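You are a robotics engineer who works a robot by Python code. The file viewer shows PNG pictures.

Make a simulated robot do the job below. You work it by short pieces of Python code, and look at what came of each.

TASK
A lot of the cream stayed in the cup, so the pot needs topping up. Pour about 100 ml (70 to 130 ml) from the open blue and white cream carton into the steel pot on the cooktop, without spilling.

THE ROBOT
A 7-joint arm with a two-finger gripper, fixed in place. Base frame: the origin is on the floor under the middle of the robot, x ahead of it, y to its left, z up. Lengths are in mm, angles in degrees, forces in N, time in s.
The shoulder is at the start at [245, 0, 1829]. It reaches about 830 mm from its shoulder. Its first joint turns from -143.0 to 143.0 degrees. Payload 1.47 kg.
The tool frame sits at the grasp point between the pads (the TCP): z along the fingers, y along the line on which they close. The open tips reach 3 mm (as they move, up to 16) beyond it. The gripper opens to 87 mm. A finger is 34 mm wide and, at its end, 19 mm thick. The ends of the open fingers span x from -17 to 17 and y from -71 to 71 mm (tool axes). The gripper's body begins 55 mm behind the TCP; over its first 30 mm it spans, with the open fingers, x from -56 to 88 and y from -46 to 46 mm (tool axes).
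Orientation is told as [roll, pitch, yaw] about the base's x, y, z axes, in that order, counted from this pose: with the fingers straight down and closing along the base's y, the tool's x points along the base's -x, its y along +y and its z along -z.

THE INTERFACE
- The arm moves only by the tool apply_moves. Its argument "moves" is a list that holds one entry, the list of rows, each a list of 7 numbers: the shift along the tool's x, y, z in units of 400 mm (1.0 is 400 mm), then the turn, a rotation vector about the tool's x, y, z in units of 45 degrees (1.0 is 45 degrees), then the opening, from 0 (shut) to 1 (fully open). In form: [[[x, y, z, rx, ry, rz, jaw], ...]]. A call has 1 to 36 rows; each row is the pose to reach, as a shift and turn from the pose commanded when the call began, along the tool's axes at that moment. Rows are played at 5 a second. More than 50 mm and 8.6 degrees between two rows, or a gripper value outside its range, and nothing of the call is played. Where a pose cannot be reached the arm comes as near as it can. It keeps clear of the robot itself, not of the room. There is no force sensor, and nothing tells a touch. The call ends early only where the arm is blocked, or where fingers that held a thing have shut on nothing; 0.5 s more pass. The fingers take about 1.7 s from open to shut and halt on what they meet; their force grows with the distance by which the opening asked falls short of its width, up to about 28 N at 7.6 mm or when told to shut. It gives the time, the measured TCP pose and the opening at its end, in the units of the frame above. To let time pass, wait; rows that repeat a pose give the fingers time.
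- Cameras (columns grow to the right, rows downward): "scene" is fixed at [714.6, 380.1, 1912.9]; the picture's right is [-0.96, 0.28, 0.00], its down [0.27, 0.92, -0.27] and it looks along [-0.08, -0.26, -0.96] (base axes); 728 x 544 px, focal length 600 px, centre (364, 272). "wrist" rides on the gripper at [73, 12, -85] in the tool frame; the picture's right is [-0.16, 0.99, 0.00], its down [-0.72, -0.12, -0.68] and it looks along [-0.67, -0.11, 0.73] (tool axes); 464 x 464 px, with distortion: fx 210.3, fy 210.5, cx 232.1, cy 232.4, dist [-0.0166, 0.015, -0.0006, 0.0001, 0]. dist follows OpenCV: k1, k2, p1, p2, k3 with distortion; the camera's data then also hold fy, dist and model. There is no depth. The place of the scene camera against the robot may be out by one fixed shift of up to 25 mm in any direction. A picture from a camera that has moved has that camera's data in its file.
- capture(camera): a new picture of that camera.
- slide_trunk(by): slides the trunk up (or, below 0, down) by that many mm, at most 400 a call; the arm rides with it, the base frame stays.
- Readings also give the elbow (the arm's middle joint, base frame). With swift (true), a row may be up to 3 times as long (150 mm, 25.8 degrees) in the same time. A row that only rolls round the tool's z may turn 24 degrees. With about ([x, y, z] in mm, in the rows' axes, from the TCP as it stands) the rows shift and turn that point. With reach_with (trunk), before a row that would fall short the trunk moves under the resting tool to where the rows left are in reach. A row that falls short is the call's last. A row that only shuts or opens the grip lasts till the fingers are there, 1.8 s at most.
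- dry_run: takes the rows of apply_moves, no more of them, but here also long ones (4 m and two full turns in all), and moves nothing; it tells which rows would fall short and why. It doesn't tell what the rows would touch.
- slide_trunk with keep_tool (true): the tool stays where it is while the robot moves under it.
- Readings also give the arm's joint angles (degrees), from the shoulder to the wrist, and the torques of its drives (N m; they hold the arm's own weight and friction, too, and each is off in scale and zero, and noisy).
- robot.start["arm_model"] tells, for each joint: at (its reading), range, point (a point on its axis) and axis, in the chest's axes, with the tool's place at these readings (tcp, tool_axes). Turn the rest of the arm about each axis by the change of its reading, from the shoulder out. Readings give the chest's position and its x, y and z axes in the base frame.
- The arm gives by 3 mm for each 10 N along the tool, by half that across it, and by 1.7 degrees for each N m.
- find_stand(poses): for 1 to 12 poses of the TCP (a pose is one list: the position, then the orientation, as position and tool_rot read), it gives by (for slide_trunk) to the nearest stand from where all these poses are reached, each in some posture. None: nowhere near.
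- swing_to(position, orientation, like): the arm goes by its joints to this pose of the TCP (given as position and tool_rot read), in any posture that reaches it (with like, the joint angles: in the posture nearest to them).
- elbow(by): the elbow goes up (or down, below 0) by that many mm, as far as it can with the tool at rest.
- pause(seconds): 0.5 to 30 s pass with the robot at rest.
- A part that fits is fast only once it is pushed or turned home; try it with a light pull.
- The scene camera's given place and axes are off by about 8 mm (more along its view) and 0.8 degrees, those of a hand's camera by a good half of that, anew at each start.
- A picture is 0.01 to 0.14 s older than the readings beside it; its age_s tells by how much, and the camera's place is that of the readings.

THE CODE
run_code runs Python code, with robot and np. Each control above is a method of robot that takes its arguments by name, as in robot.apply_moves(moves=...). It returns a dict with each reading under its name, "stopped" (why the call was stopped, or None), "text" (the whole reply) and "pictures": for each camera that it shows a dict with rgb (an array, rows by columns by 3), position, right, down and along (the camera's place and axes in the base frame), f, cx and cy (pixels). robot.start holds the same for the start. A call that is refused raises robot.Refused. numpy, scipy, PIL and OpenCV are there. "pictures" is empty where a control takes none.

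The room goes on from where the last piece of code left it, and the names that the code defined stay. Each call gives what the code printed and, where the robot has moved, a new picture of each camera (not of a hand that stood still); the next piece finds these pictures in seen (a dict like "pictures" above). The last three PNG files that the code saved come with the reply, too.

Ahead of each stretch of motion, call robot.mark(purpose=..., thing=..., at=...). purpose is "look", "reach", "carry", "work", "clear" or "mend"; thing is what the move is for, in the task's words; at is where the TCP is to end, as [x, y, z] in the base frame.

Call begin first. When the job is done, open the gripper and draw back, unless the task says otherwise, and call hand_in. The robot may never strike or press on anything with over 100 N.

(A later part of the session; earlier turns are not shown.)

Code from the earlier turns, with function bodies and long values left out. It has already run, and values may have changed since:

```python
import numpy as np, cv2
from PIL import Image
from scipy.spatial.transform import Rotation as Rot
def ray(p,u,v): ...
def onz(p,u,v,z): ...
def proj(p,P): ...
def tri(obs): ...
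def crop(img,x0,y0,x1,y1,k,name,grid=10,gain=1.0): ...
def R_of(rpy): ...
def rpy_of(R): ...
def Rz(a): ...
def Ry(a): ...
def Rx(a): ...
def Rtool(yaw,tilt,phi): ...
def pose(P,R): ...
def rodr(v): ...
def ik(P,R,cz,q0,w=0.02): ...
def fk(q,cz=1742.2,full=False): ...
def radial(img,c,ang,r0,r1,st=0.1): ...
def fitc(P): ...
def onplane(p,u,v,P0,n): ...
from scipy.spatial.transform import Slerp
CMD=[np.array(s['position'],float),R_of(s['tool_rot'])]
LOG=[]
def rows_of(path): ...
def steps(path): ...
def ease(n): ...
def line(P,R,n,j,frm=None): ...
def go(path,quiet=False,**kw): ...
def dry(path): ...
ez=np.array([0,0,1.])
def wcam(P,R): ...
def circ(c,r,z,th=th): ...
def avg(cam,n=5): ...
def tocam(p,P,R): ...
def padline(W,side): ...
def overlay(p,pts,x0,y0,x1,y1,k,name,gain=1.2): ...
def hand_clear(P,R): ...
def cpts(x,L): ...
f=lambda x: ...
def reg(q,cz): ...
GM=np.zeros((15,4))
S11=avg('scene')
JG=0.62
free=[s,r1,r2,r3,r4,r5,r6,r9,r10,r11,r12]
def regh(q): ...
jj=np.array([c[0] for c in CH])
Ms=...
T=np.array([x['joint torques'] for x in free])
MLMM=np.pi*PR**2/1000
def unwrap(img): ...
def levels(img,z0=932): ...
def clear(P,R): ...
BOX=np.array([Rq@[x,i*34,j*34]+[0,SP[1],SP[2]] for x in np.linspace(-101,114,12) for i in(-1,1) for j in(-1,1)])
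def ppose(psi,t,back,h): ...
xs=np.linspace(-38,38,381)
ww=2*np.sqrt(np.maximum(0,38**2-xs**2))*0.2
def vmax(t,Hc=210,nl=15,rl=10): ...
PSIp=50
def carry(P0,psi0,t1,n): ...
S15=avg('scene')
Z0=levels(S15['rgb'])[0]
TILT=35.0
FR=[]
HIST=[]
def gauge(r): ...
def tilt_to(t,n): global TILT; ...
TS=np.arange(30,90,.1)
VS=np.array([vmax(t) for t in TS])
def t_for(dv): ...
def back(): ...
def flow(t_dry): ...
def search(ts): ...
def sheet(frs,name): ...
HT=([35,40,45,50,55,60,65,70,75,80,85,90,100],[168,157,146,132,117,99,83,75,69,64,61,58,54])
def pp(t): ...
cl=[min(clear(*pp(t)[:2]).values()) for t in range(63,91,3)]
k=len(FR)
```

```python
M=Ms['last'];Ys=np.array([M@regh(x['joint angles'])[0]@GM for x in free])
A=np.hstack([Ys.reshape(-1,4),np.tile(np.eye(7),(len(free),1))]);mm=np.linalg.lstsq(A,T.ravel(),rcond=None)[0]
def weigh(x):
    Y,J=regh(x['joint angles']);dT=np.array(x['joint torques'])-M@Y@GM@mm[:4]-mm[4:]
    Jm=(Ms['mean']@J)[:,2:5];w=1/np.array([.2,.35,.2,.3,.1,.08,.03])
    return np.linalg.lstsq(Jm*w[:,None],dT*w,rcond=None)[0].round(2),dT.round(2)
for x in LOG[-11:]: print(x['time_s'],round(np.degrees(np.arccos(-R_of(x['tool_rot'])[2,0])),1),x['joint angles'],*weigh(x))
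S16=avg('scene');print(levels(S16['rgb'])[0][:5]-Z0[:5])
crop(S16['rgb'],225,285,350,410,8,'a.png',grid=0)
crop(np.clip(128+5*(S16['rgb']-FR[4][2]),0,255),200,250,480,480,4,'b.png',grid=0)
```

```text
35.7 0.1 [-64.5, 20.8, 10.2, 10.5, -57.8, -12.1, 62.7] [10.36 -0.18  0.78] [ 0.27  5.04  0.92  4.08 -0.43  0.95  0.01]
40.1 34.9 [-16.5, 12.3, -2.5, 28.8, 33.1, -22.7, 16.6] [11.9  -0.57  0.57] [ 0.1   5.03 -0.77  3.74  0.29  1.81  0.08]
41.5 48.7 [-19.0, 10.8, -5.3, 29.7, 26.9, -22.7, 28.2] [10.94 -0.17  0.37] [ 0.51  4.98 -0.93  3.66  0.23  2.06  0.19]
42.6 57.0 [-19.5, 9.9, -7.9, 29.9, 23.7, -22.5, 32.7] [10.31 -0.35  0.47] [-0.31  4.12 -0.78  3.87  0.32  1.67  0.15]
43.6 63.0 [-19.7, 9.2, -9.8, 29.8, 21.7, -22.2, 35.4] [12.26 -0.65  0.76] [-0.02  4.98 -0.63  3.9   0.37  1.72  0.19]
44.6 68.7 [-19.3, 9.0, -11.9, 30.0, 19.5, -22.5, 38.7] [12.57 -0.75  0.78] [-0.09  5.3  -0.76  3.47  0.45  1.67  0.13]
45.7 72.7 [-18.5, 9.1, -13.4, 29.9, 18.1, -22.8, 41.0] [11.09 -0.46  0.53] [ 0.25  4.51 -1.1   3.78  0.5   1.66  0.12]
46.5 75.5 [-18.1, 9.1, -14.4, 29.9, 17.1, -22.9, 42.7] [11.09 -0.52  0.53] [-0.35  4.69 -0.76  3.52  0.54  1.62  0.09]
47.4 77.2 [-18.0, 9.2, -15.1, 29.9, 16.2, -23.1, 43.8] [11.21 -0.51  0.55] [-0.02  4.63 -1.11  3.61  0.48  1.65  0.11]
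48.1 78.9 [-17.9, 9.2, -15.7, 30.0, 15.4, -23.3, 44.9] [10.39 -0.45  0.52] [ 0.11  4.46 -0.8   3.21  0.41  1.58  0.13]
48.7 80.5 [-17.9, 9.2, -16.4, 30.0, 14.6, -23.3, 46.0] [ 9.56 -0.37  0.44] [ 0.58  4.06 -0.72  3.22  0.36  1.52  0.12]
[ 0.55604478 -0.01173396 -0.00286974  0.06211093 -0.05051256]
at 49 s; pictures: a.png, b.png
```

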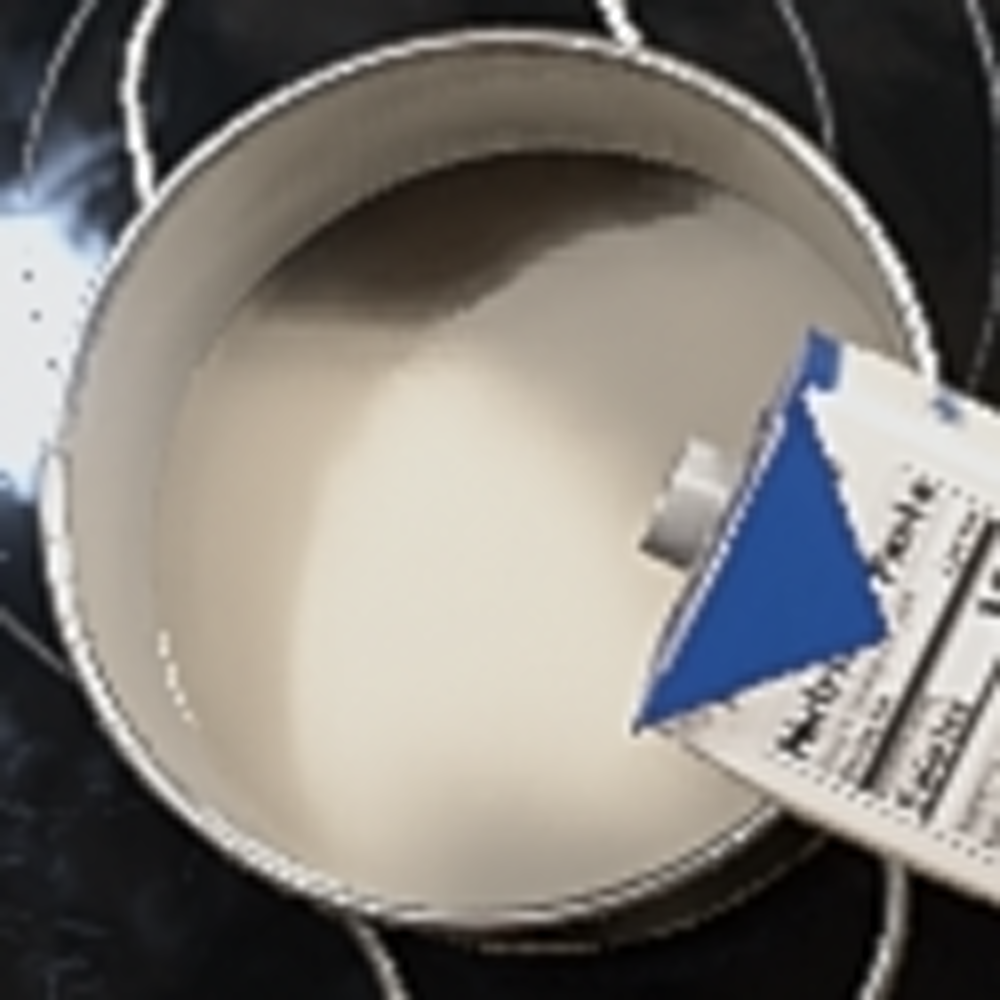

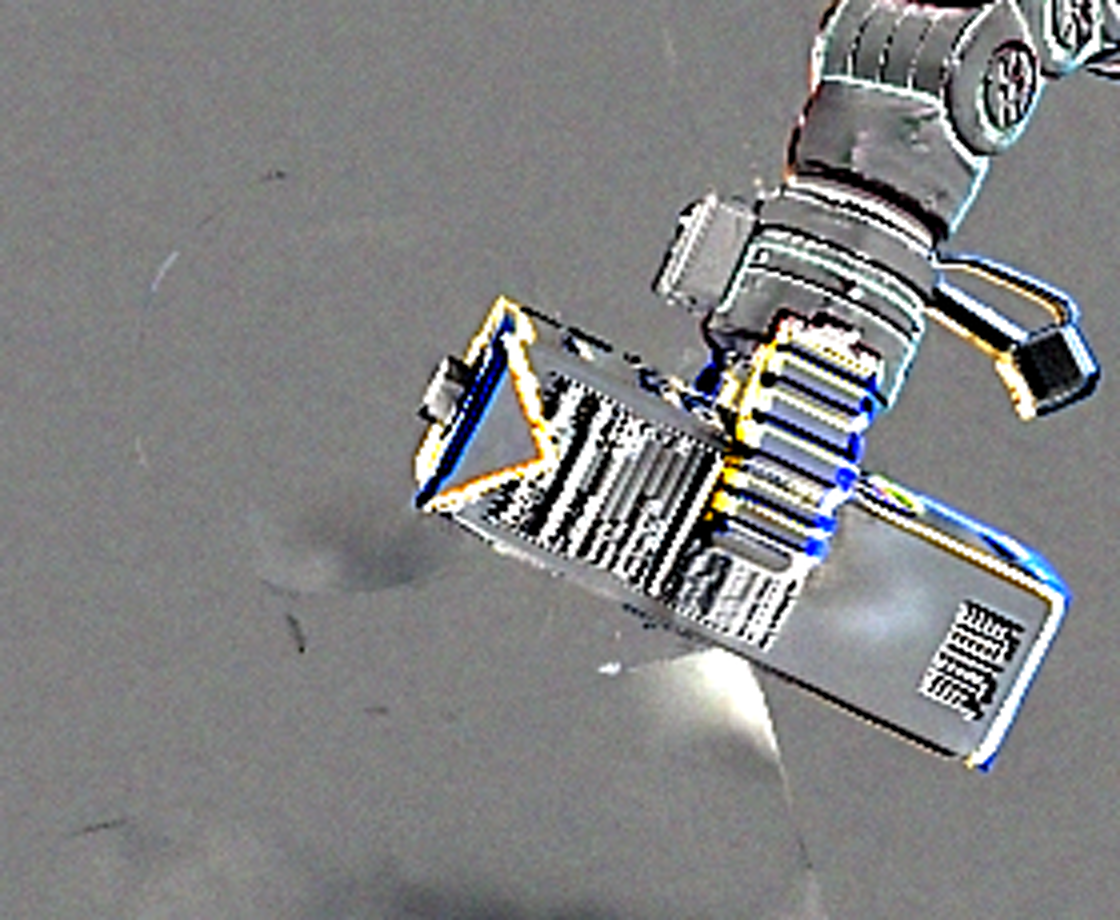

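```python
for x in LOG[-11:]:
    Y,J=regh(x['joint angles']);dT=weigh(x)[1]
    print(x['time_s'],[(dT[[1,3,5]]/(Ms[k]@J)[[1,3,5],2]).round(1) for k in('mean','first','last')])
W16=avg('wrist')
crop(W16['rgb'],0,0,200,464,3,'a.png',grid=0,gain=2.0)
```

```text
35.7 [array([ 8.9, 10.1,  9.1]), array([8.6, 8.7, 7.7]), array([ 9.3, 12.2, 11.4])]
40.1 [array([10.1, 11.1,  8.6]), array([9.8, 9.3, 7.4]), array([10.4, 13.6, 10.4])]
41.5 [array([10.1, 10.6,  9.9]), array([9.8, 8.9, 8.5]), array([10.4, 12.9, 12.1])]
42.6 [array([ 8.4, 11.1,  8.2]), array([8.2, 9.4, 7.1]), array([ 8.6, 13.5, 10. ])]
43.6 [array([10.1, 11.2,  8.7]), array([9.9, 9.5, 7.5]), array([10.4, 13.6, 10.6])]
44.6 [array([10.8, 10.2,  8.7]), array([10.6,  8.6,  7.4]), array([11.1, 12.3, 10.6])]
45.7 [array([ 9.2, 11.3,  8.8]), array([9.1, 9.6, 7.5]), array([ 9.5, 13.7, 10.7])]
46.5 [array([ 9.6, 10.6,  8.7]), array([9.4, 9. , 7.5]), array([ 9.9, 12.9, 10.6])]
47.4 [array([ 9.5, 11. ,  8.9]), array([9.3, 9.4, 7.7]), array([ 9.8, 13.4, 10.8])]
48.1 [array([9.2, 9.9, 8.6]), array([9. , 8.4, 7.4]), array([ 9.4, 12. , 10.4])]
48.7 [array([ 8.4, 10.1,  8.3]), array([8.2, 8.5, 7.2]), array([ 8.6, 12.2, 10.1])]
at 49 s; pictures: a.png
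```

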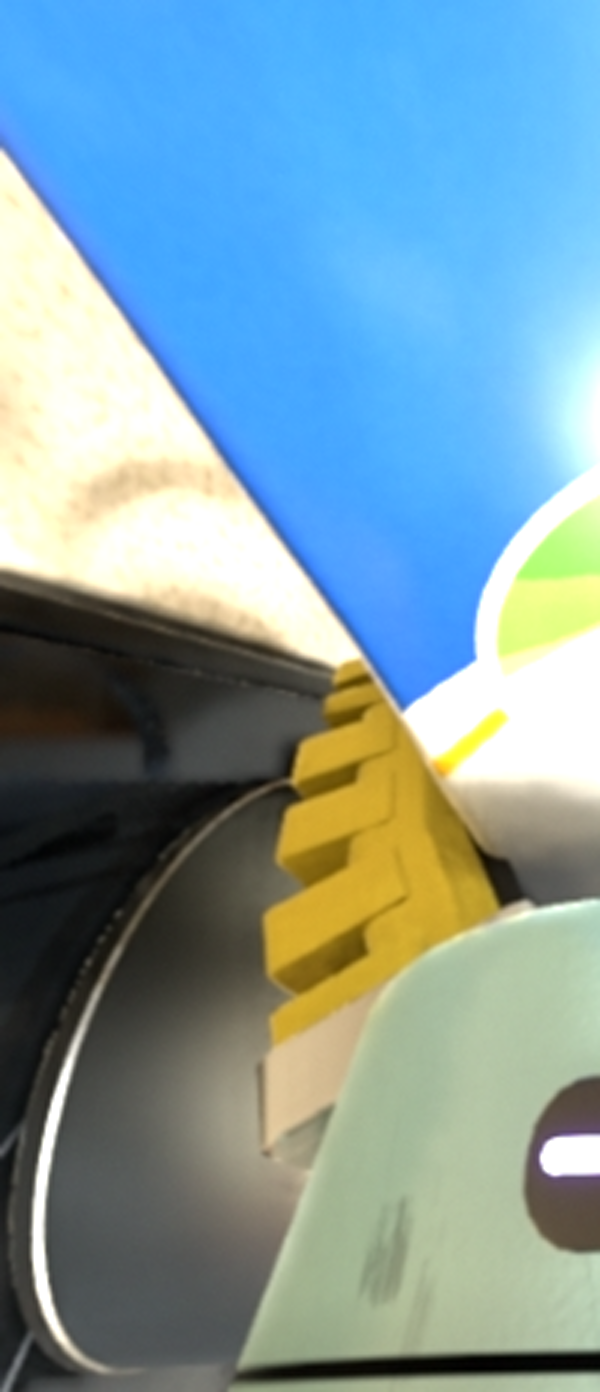

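```python
k=len(FR)
search([(81.6,2),(82.8,2),(84,2)])
sheet(FR[k:][-12:],'a.png')
```

```text
49.5 tilt 81.6 V -0.3 [ 0.56 -0.03  0.    0.1  -0.08] 72.3 [0.41, 15.3, -3.04, 6.09, 1.5, 2.4, 0.03]
50.3 tilt 82.8 V 0.0 [ 0.56 -0.01  0.03  0.02 -0.07] 72.3 [0.21, 15.02, -3.41, 5.67, 1.36, 2.31, 0.12]
51.2 tilt 84.0 V -0.0 [ 0.61 -0.01  0.01  0.09 -0.03] 72.3 [-0.3, 15.15, -3.46, 5.84, 1.38, 2.33, 0.11]
at 51 s; pictures: scene, wrist, a.png
```

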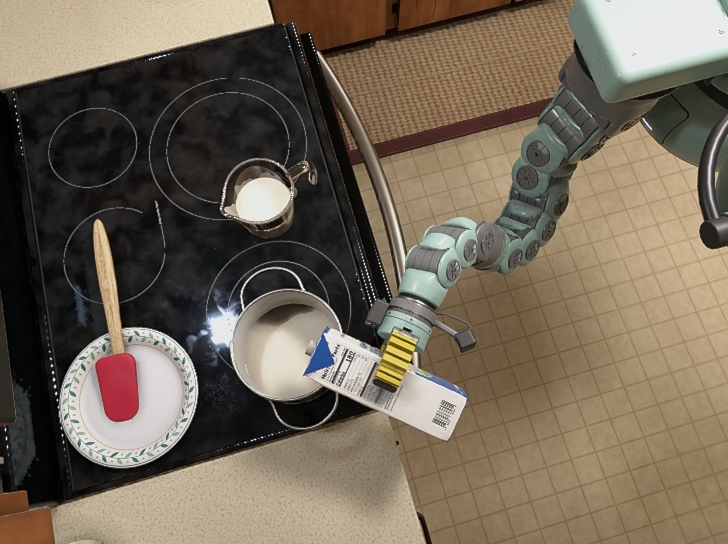

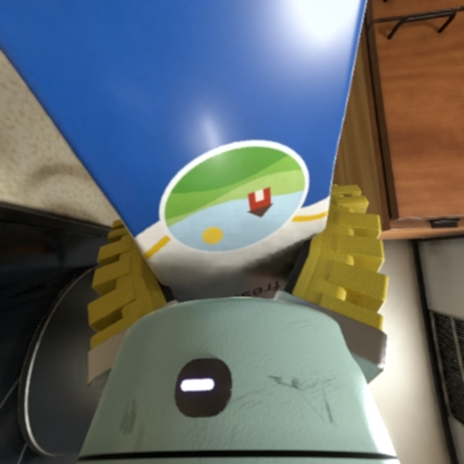

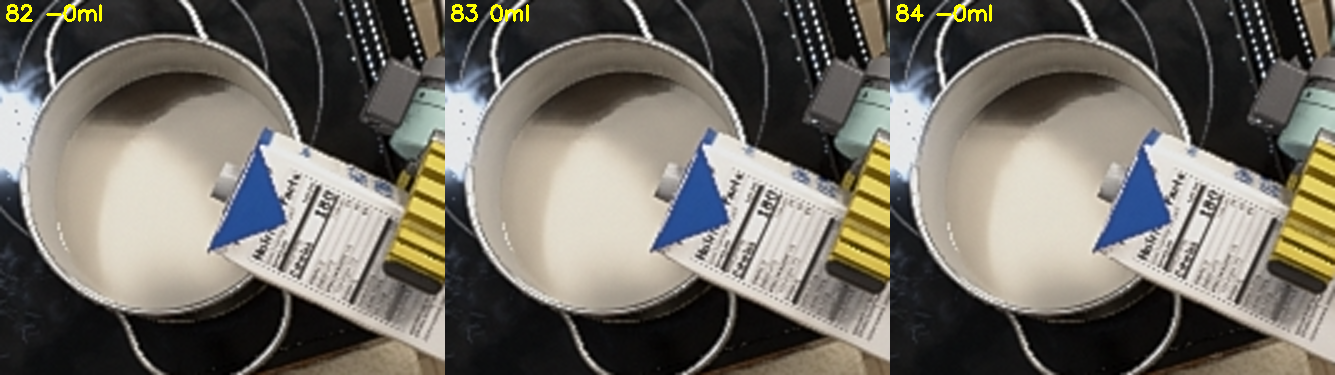

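```python
Msum=np.array([(jj==j)*1. for j in range(7)])
for x in LOG[-14:]:
    Y,J=regh(x['joint angles']);dT=weigh(x)[1];print(x['time_s'],(dT[1:6]/(Msum@J)[1:6,2]).round(2))
zz=np.arange(0.25,210,0.5);XX,ZZ=np.meshgrid(xs,zz);WV=np.tile(ww,(len(zz),1))*0.5/1000
def vmax(t):
    c,s_=np.cos(np.radians(t)),np.sin(np.radians(t));return float(WV[ZZ*c-XX*s_<225*c-10*s_].sum())
def j7(V,t,m0=35):
    c,s_=np.cos(np.radians(t)),np.sin(np.radians(t));h=(ZZ*c-XX*s_).ravel();o=np.argsort(h);o=o[np.cumsum(WV.ravel()[o])<=V];w=WV.ravel()[o]
    return 9.81e-6*((w*((112-ZZ.ravel()[o])*s_-(XX.ravel()[o]+1.7)*c)).sum()+m0*5*s_)
ts=[np.degrees(np.arccos(-R_of(x['tool_rot'])[2,0])) for x in LOG[-13:]];print([x['joint torques'][6] for x in LOG[-13:]])
for V in (200,260,320,400,500): print(V,np.round([j7(V,t) for t in ts],2))
print([(t,int(vmax(t))) for t in range(84,112,2)])
HT=([35,40,45,50,55,60,65,70,75,80,85,90,100,110],[168,157,146,132,117,99,83,75,69,64,61,58,53,50])
print([min(clear(*pp(t)[:2]).values()) for t in range(84,111,3)])
dry([pp(t) for t in range(87,111,3)])
```

```text
35.7 [2.97 3.58 2.53 3.53 3.04]
40.1 [3.36 3.51 2.76 4.2  2.86]
41.5 [3.35 4.19 2.64 2.97 3.3 ]
42.6 [2.79 3.36 2.78 3.55 2.75]
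43.6 [3.37 2.6  2.79 3.67 2.9 ]
44.6 [3.61 3.04 2.54 4.11 2.89]
45.7 [3.08 4.22 2.81 4.3  2.92]
46.5 [3.21 2.87 2.66 4.49 2.89]
47.4 [3.17 4.14 2.76 3.91 2.97]
48.1 [3.06 2.98 2.48 3.28 2.86]
48.7 [2.79 2.66 2.51 2.83 2.78]
49.5 [3.3  3.03 2.79 3.97 2.87]
50.3 [3.11 4.25 2.51 2.68 2.74]
51.2 [3.19 4.21 2.68 2.74 2.79]
[0.08, 0.19, 0.15, 0.19, 0.13, 0.12, 0.09, 0.11, 0.13, 0.12, 0.03, 0.12, 0.11]
200 [0.09 0.11 0.12 0.12 0.12 0.11 0.11 0.1  0.1  0.09 0.08 0.07 0.06]
260 [0.11 0.14 0.15 0.15 0.14 0.13 0.12 0.12 0.11 0.09 0.09 0.08 0.07]
320 [0.12 0.16 0.17 0.17 0.16 0.15 0.14 0.13 0.11 0.1  0.09 0.08 0.07]
400 [0.14 0.18 0.19 0.19 0.18 0.17 0.15 0.13 0.12 0.11 0.1  0.09 0.08]
500 [0.14 0.19 0.2  0.2  0.19 0.17 0.15 0.14 0.13 0.12 0.11 0.1  0.09]
[(84, 517), (86, 450), (88, 384), (90, 320), (92, 255), (94, 196), (96, 144), (98, 104), (100, 78), (102, 62), (104, 50), (106, 41), (108, 34), (110, 28)]
[13, 14, 14, 15, 15, 15, 16, 17, 17]
(np.float64(5.16926025847304), np.float64(3.000000000000007)) every row is in reach
at 51 s; pictures: scene, wrist
```

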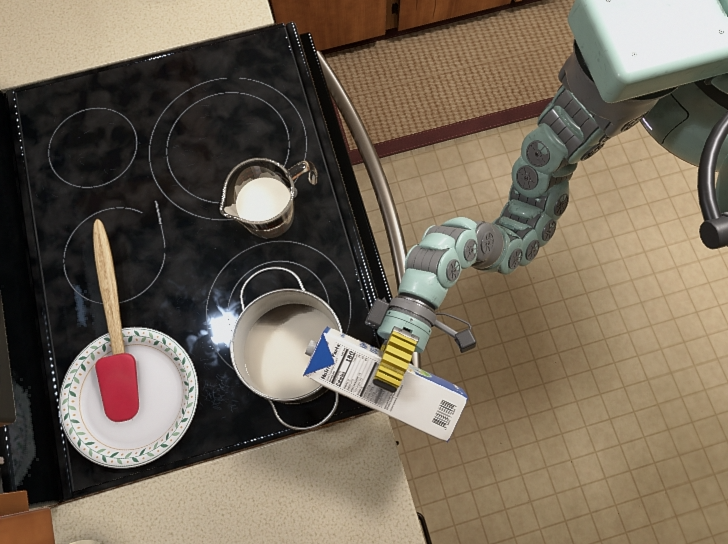

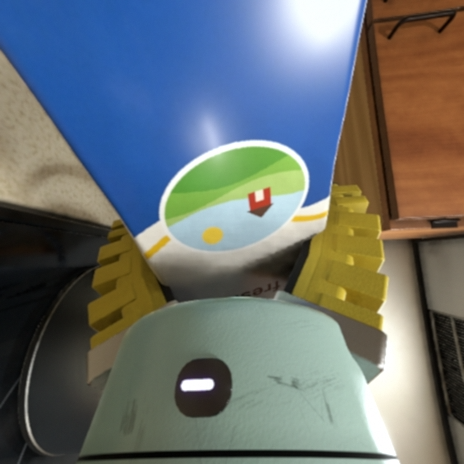

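```python
TS=np.arange(70,112,.25);VS=np.array([vmax(t) for t in TS]);vm=lambda t:float(np.interp(t,TS,VS))
def t_for(dv): return float(min(TILT+3,np.interp(-(vm(TILT)-dv),-VS,TS)))
def back():
    global TILT
    ts=[TILT-6,TILT-13,TILT-18,TILT-20];r=go([pp(x) for x in ts],quiet=True);TILT=ts[-1];return r
def flow(t_dry):
    for it in range(25):
        (ta,_,Va),(tb,_,V)=HIST[-2],HIST[-1];Q=max(0,(V-Va)/max(tb-ta,.4))
        if V+Q*0.9>=99 or V<-10: break
        room=V+160-(vm(t_dry)-vm(TILT))
        if Q<15 and room>10 and TILT<106: r=tilt_to(t_for(min(room,28 if V<70 else 14)),2)
        else: r=robot.pause(seconds=0.5)
        gauge(r)
        if r['stopped'] or r['opening']<70: break
    gauge(back())
robot.mark(purpose='work',thing='cream into the steel pot',at=[float(x) for x in pp(97)[0]])
k=len(FR)
search([(88.5,3),(90.7,2),(92.5,2),(94,2),(95.3,2)])
sheet(FR[k:][-12:],'a.png')
```

```text
52.2 tilt 88.5 V 0.3 [ 0.57  0.02  0.01  0.05 -0.1 ] 72.3 [0.29, 15.37, -3.35, 6.06, 1.6, 2.33, -0.01]
53.2 tilt 90.7 V 0.4 [ 0.56 -0.02  0.06  0.08 -0.03] 72.3 [0.46, 15.27, -3.48, 5.63, 1.63, 2.25, -0.04]
54.0 tilt 92.5 V 0.2 [ 0.53 -0.02  0.01  0.11  0.  ] 72.3 [0.36, 15.02, -3.18, 5.31, 1.49, 2.32, 0.03]
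54.9 tilt 94.0 V 13.0 [0.19 1.15 0.58 0.67 0.01] 72.3 [-0.26, 14.85, -3.28, 5.43, 1.5, 2.19, 0.04]
55.6 tilt 95.0 V 12.7 [0.18 1.17 0.56 0.66 0.04] 72.3 [0.58, 15.11, -3.38, 5.19, 1.64, 2.27, 0.01]
56.5 tilt 96.2 V 29.8 [0.5  3.29 1.27 1.61 1.18] 72.3 [0.09, 14.93, -3.13, 4.85, 1.56, 2.19, -0.01]
57.1 tilt 96.2 V 31.5 [0.87 3.46 1.47 1.58 0.93] 72.3 [0.12, 14.94, -3.23, 5.07, 1.57, 2.17, -0.06]
57.9 tilt 97.5 V 41.5 [1.56 4.41 1.9  2.11 1.68] 72.3 [-0.14, 14.64, -3.33, 4.56, 1.56, 2.13, 0.01]
58.7 tilt 98.7 V 61.8 [2.47 5.33 3.03 2.93 2.94] 72.3 [0.39, 14.61, -3.35, 4.59, 1.6, 2.05, -0.02]
59.4 tilt 98.7 V 68.7 [3.29 5.55 3.36 3.27 2.96] 72.3 [0.11, 14.32, -3.15, 4.56, 1.55, 1.95, -0.05]
60.2 tilt 101.3 V 94.1 [3.84 6.05 4.34 4.57 4.52] 72.3 [0.16, 13.51, -2.82, 4.26, 1.53, 1.9, -0.06]
61.4 tilt 81.3 V 113.6 [4.79 6.46 5.64 5.33 5.12] 72.3 [0.04, 14.05, -2.84, 4.91, 1.42, 1.89, 0.05]
at 61 s; pictures: scene, wrist, a.png
```

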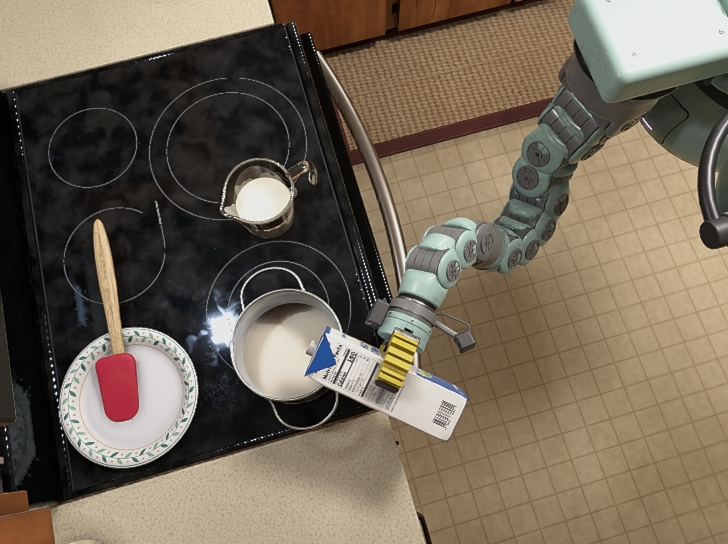

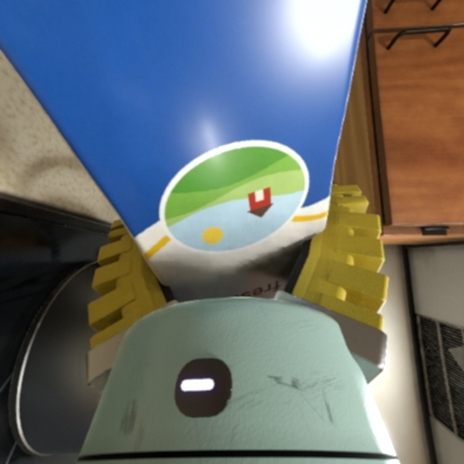

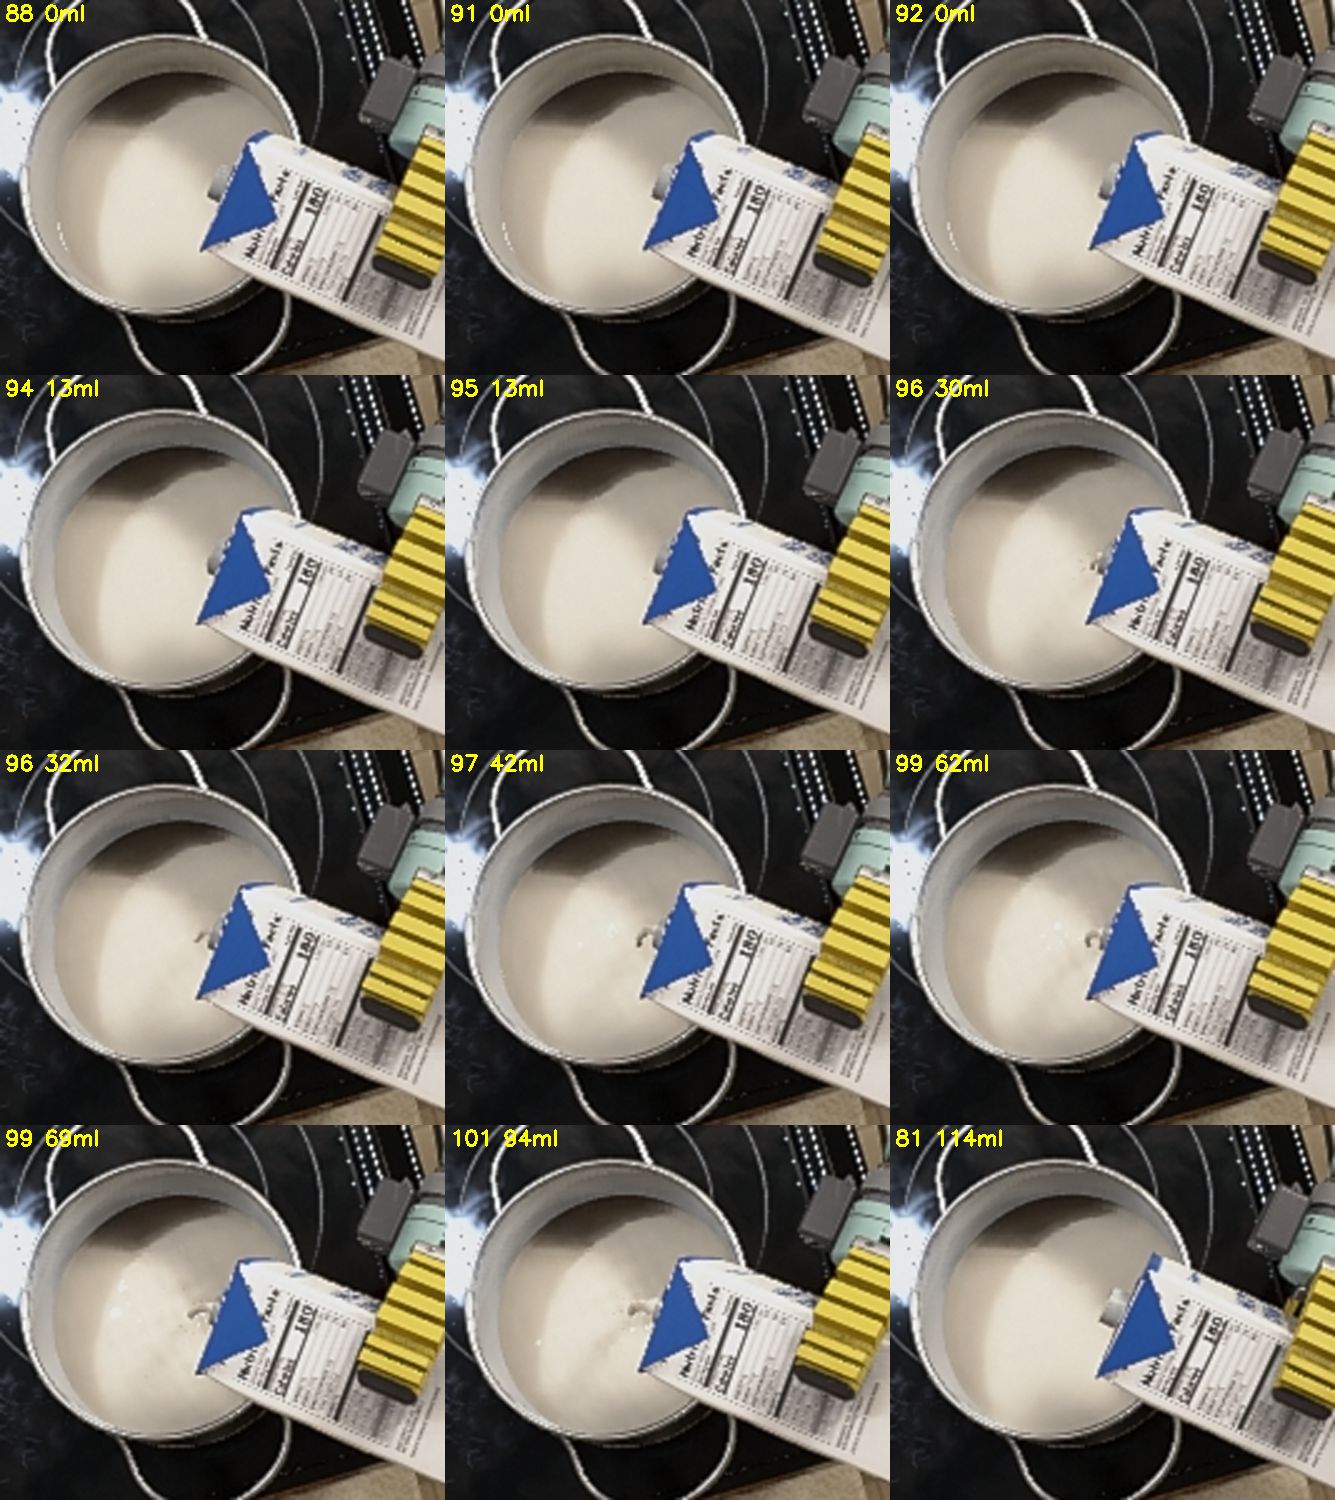

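```python
S17=avg('scene');dz=(levels(S17['rgb'],935)[0]-levels(S16['rgb'])[0])[:5];print(dz.round(2),dz.mean()*MLMM)
Y,J=regh(LOG[-1]['joint angles']);print('weight now',(weigh(LOG[-1])[1][1:6]/(Msum@J)[1:6,2]).round(2))
assert 80<dz.mean()*MLMM<125
PD=np.array([742.5,416,1024.3]);YD=10
dense=[pp(t)[:2] for t in np.linspace(TILT,45,40)]
P3=pp(45)[0];A_=P3+[-22,24,14];P0=PD+10*ez;B_=P0+[-62,-2,36]
for u in np.linspace(0,1,101)[1:]:
    P=(1-u)**3*P3+3*u*(1-u)**2*A_+3*u*u*(1-u)*B_+u**3*P0
    dense.append((P,Rtool(PSIp+(YD-PSIp)*(3*u*u-2*u**3),45*np.clip(1-u/0.8,0,1)**1.5,0)))
ds=[0]+[np.hypot(np.linalg.norm(dense[i+1][0]-dense[i][0])/3,np.degrees(Rot.from_matrix(dense[i][1].T@dense[i+1][1]).magnitude())) for i in range(len(dense)-1)]
cs_=np.cumsum(ds);cs_/=cs_[-1];sl=Slerp(cs_,Rot.from_matrix([d[1] for d in dense]));PP=np.array([d[0] for d in dense])
n=25;path=[(np.array([np.interp(u,cs_,PP[:,k]) for k in range(3)]),sl(min(u,1)).as_matrix(),JG) for u in ease(n)]
path+=[path[-1]]*3
dn=np.r_[np.zeros(len(path)-7),10*ease(7)]
path=[(P-d*ez,R,j) for (P,R,j),d in zip(path,dn)]
cl=[min(clear(P,R).values()) for P,R,j in path];print(cl,[round((P+BOX@R.T)[:,2].min()) for P,R,j in path])
d=robot.dry_run(moves=[rows_of(path)])['text'];print(steps(path),d)
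assert d.startswith('every') and min(cl)>=9 and steps(path)[1]<8.5
robot.mark(purpose='carry',thing='blue and white cream carton',at=[float(x) for x in PD])
r18=go(path)
Y,J=regh(r18['joint angles']);print('load',(weigh(r18)[1][1:6]/(Msum@J)[1:6,2]).round(2))
S18=avg('scene');W18=avg('wrist')
crop(S18['rgb'],295,400,430,544,7,'a.png',gain=1.2)
```

```text
[4.33 6.43 5.49 5.1  5.37] 110.70920927664028
weight now [2.43 2.1  1.87 3.23 1.97]
[12, 12, 12, 12, 14, 18, 14, 10, 12, 15, 22, 29, 35, 37, 36, 36, 38, 39, 39, 38, 33, 29, 26, 23, 22, 22, 21, 21] [1005, 1001, 994, 985, 976, 968, 968, 971, 973, 973, 970, 968, 965, 963, 960, 957, 954, 949, 945, 939, 932, 927, 922, 917, 914, 912, 911, 910]
(np.float64(14.311077819075862), np.float64(7.105318493888874)) every row is in reach
time_s: 68.3
position: [742.8, 415.6, 1023.9]
tool_rot: [89.9, -89.8, -80.1]
opening: 72.3
joint angles: [-68.0, 22.6, 9.4, 7.1, -75.0, -14.0, 79.5]
joint torques: [0.17, 15.44, 1.88, 5.39, -1.34, 0.44, 0.07]
elbow: [422.7, 263.8, 1007.4]
joints allow a turn about the tool's z of: [90.0, -310.0]
trunk travel left (down, up): [-527.0, 713.0]
chest position: [-0.5, -0.7, 1151.5]
chest axes: [[1.0, 0.0, -0.0001], [0.0, 1.0, 0.0], [0.0001, 0.0, 1.0]] 
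stopped: None 
cmd [ 742.5  416.  1024.3] [ 10. -90.   0.]
load [0.56 1.1  0.84 1.05 1.98]
at 68 s; pictures: scene, wrist, a.png
```

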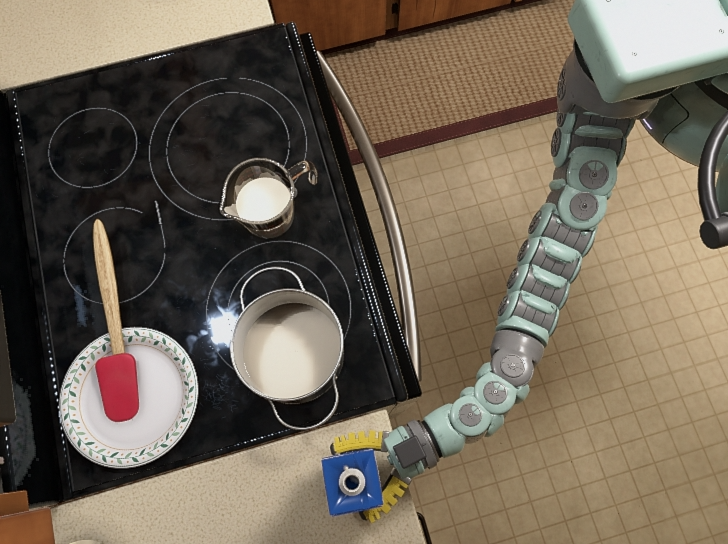

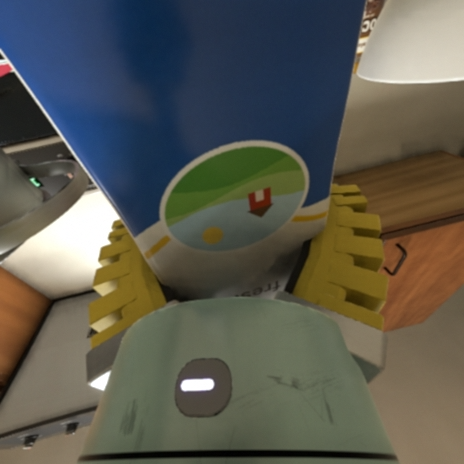

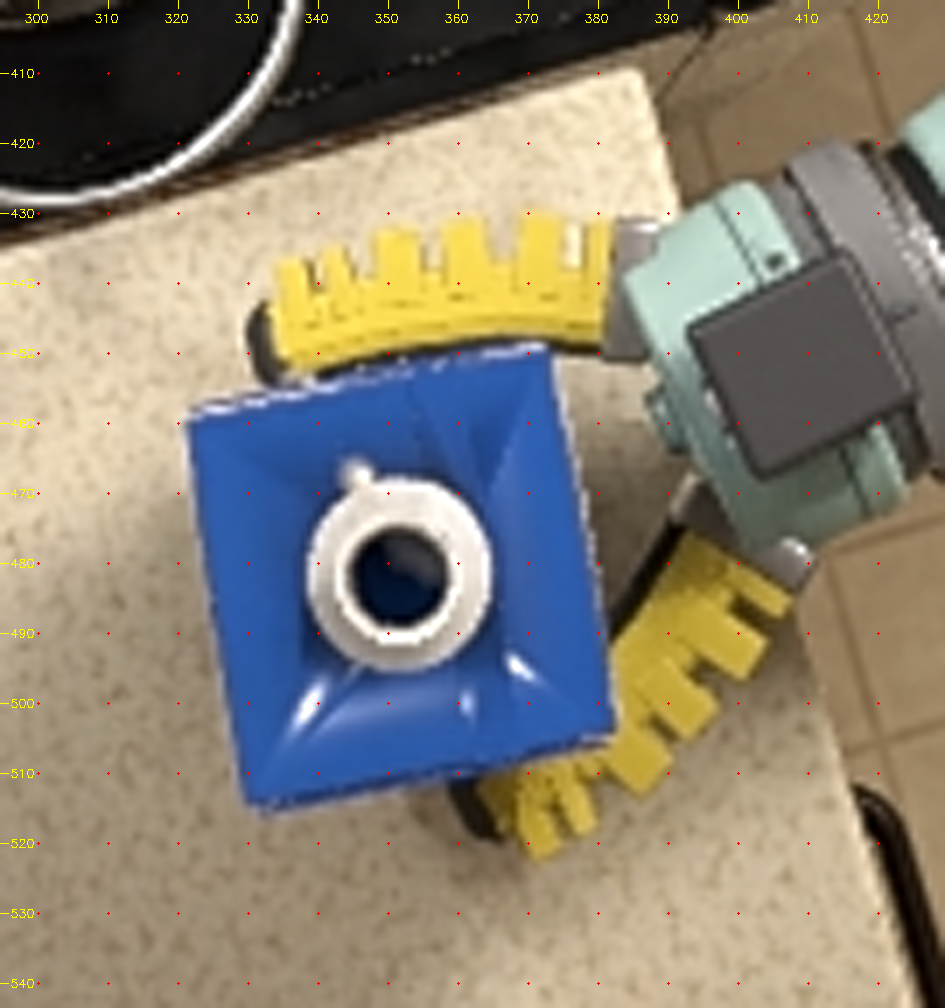

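```python
PE=CMD[0]-125*Rz(YD+1)[:,0]+20*ez
path=[(CMD[0].copy(),CMD[1],1.0)]+line(PE,CMD[1],9,1.0)
d=robot.dry_run(moves=[rows_of(path)])['text'];print(d);assert d.startswith('every')
robot.mark(purpose='clear',thing='blue and white cream carton',at=[float(x) for x in PE])
r19=go(path)
S19=avg('scene')
dz=(levels(S19['rgb'],935)[0]-levels(S11['rgb'])[0])[:5];print(dz.round(2),dz.mean()*MLMM)
A=crop(S11['rgb'],190,230,470,544,2.5,'a.png',grid=0,gain=1.3);B=crop(S19['rgb'],190,230,470,544,2.5,'a.png',grid=0,gain=1.3)
Image.fromarray(np.hstack([A,B])).save('a.png')
crop(np.clip(128+3*(S19['rgb']-S11['rgb']),0,255),0,0,728,544,1.7,'b.png',grid=0)
```

```text
every row is in reach
time_s: 71.5
position: [620.0, 391.5, 1042.5]
tool_rot: [77.9, -89.9, -68.1]
opening: 86.8
joint angles: [-77.4, 13.6, 9.7, 21.6, -56.4, -23.7, 50.1]
joint torques: [-0.05, 12.01, 2.82, 3.08, -1.51, 0.71, 0.05]
elbow: [354.2, 231.5, 954.1]
joints allow a turn about the tool's z of: [120.0, -240.0]
trunk travel left (down, up): [-527.0, 713.0]
chest position: [0.2, 0.9, 1152.7]
chest axes: [[1.0, 0.0, 0.0001], [0.0, 1.0, 0.0001], [-0.0001, -0.0001, 1.0]] 
stopped: None 
cmd [ 619.8  392.1 1044.3] [ 10. -90.   0.]
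[4.36 6.28 5.45 5.19 5.28] 110.00010167320872
at 71 s; pictures: scene, wrist, a.png, b.png
```

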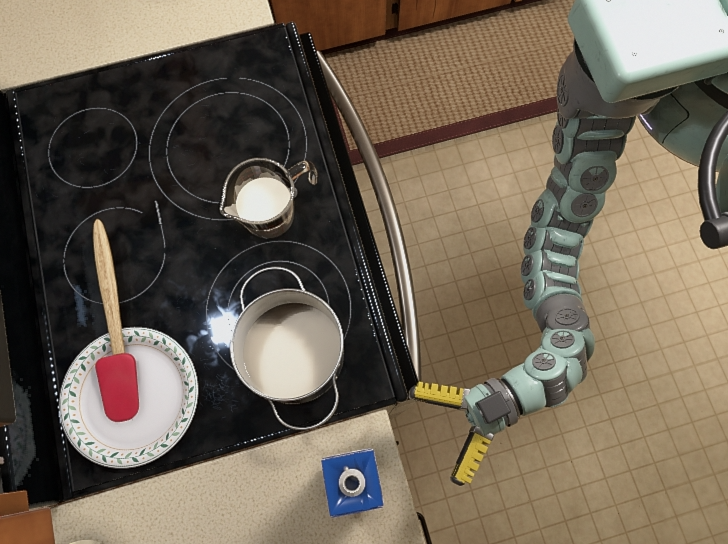

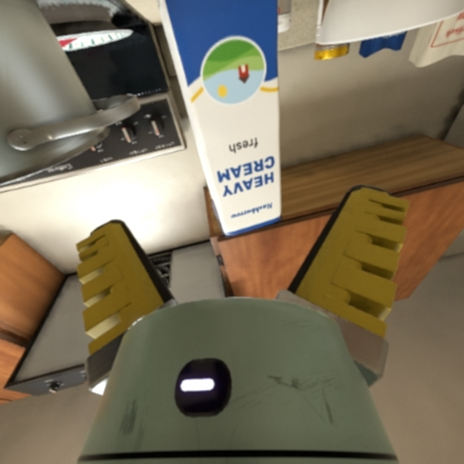

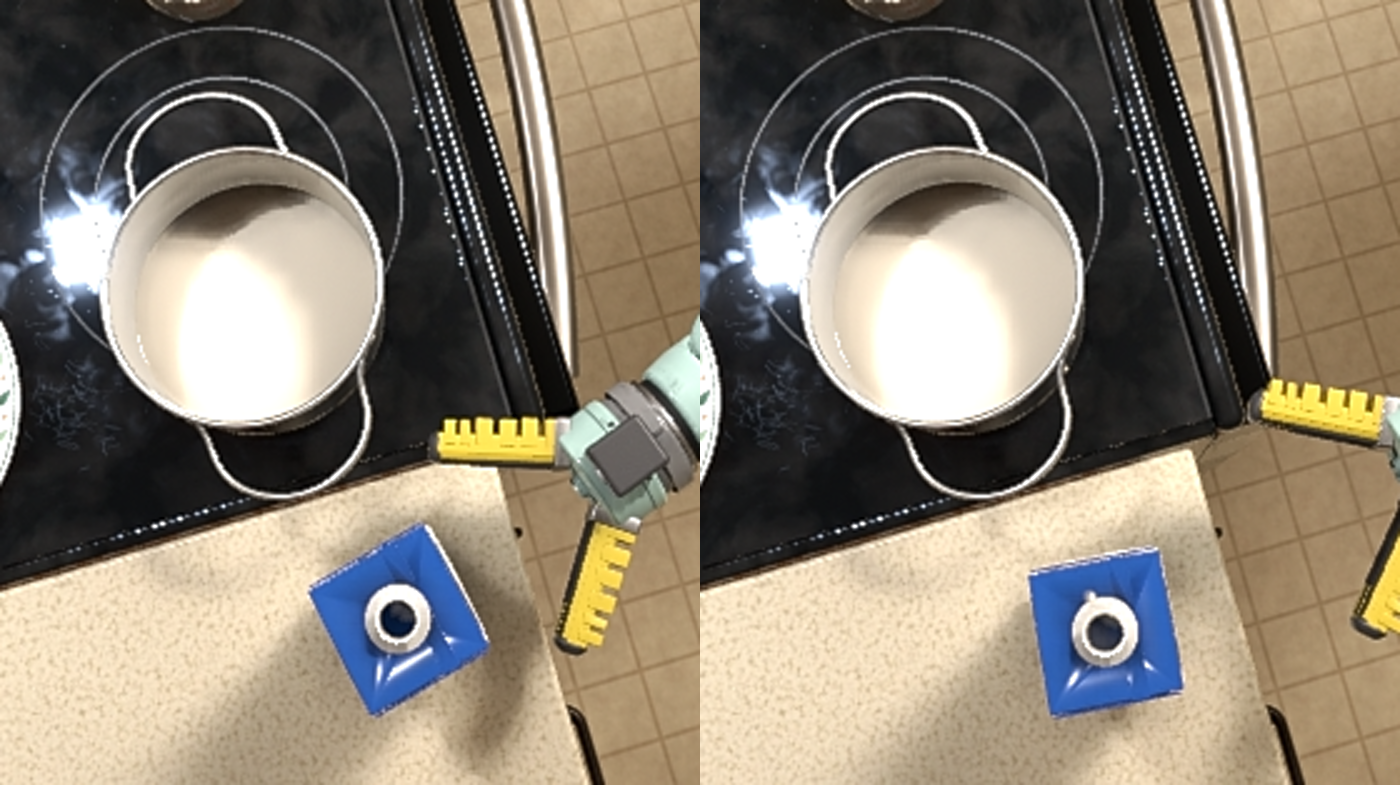

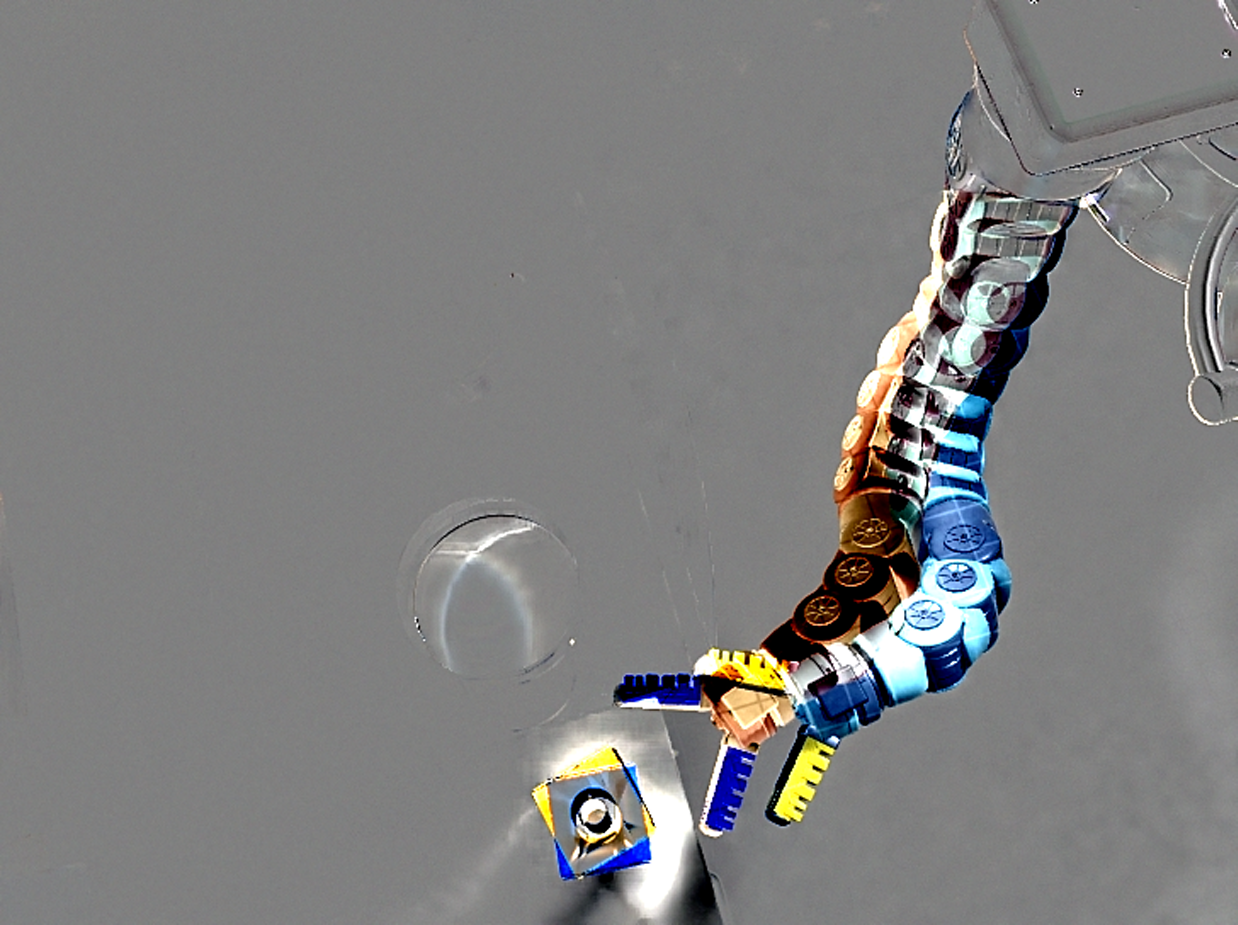

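Request:
hand_in()

```text
Handed in.
```

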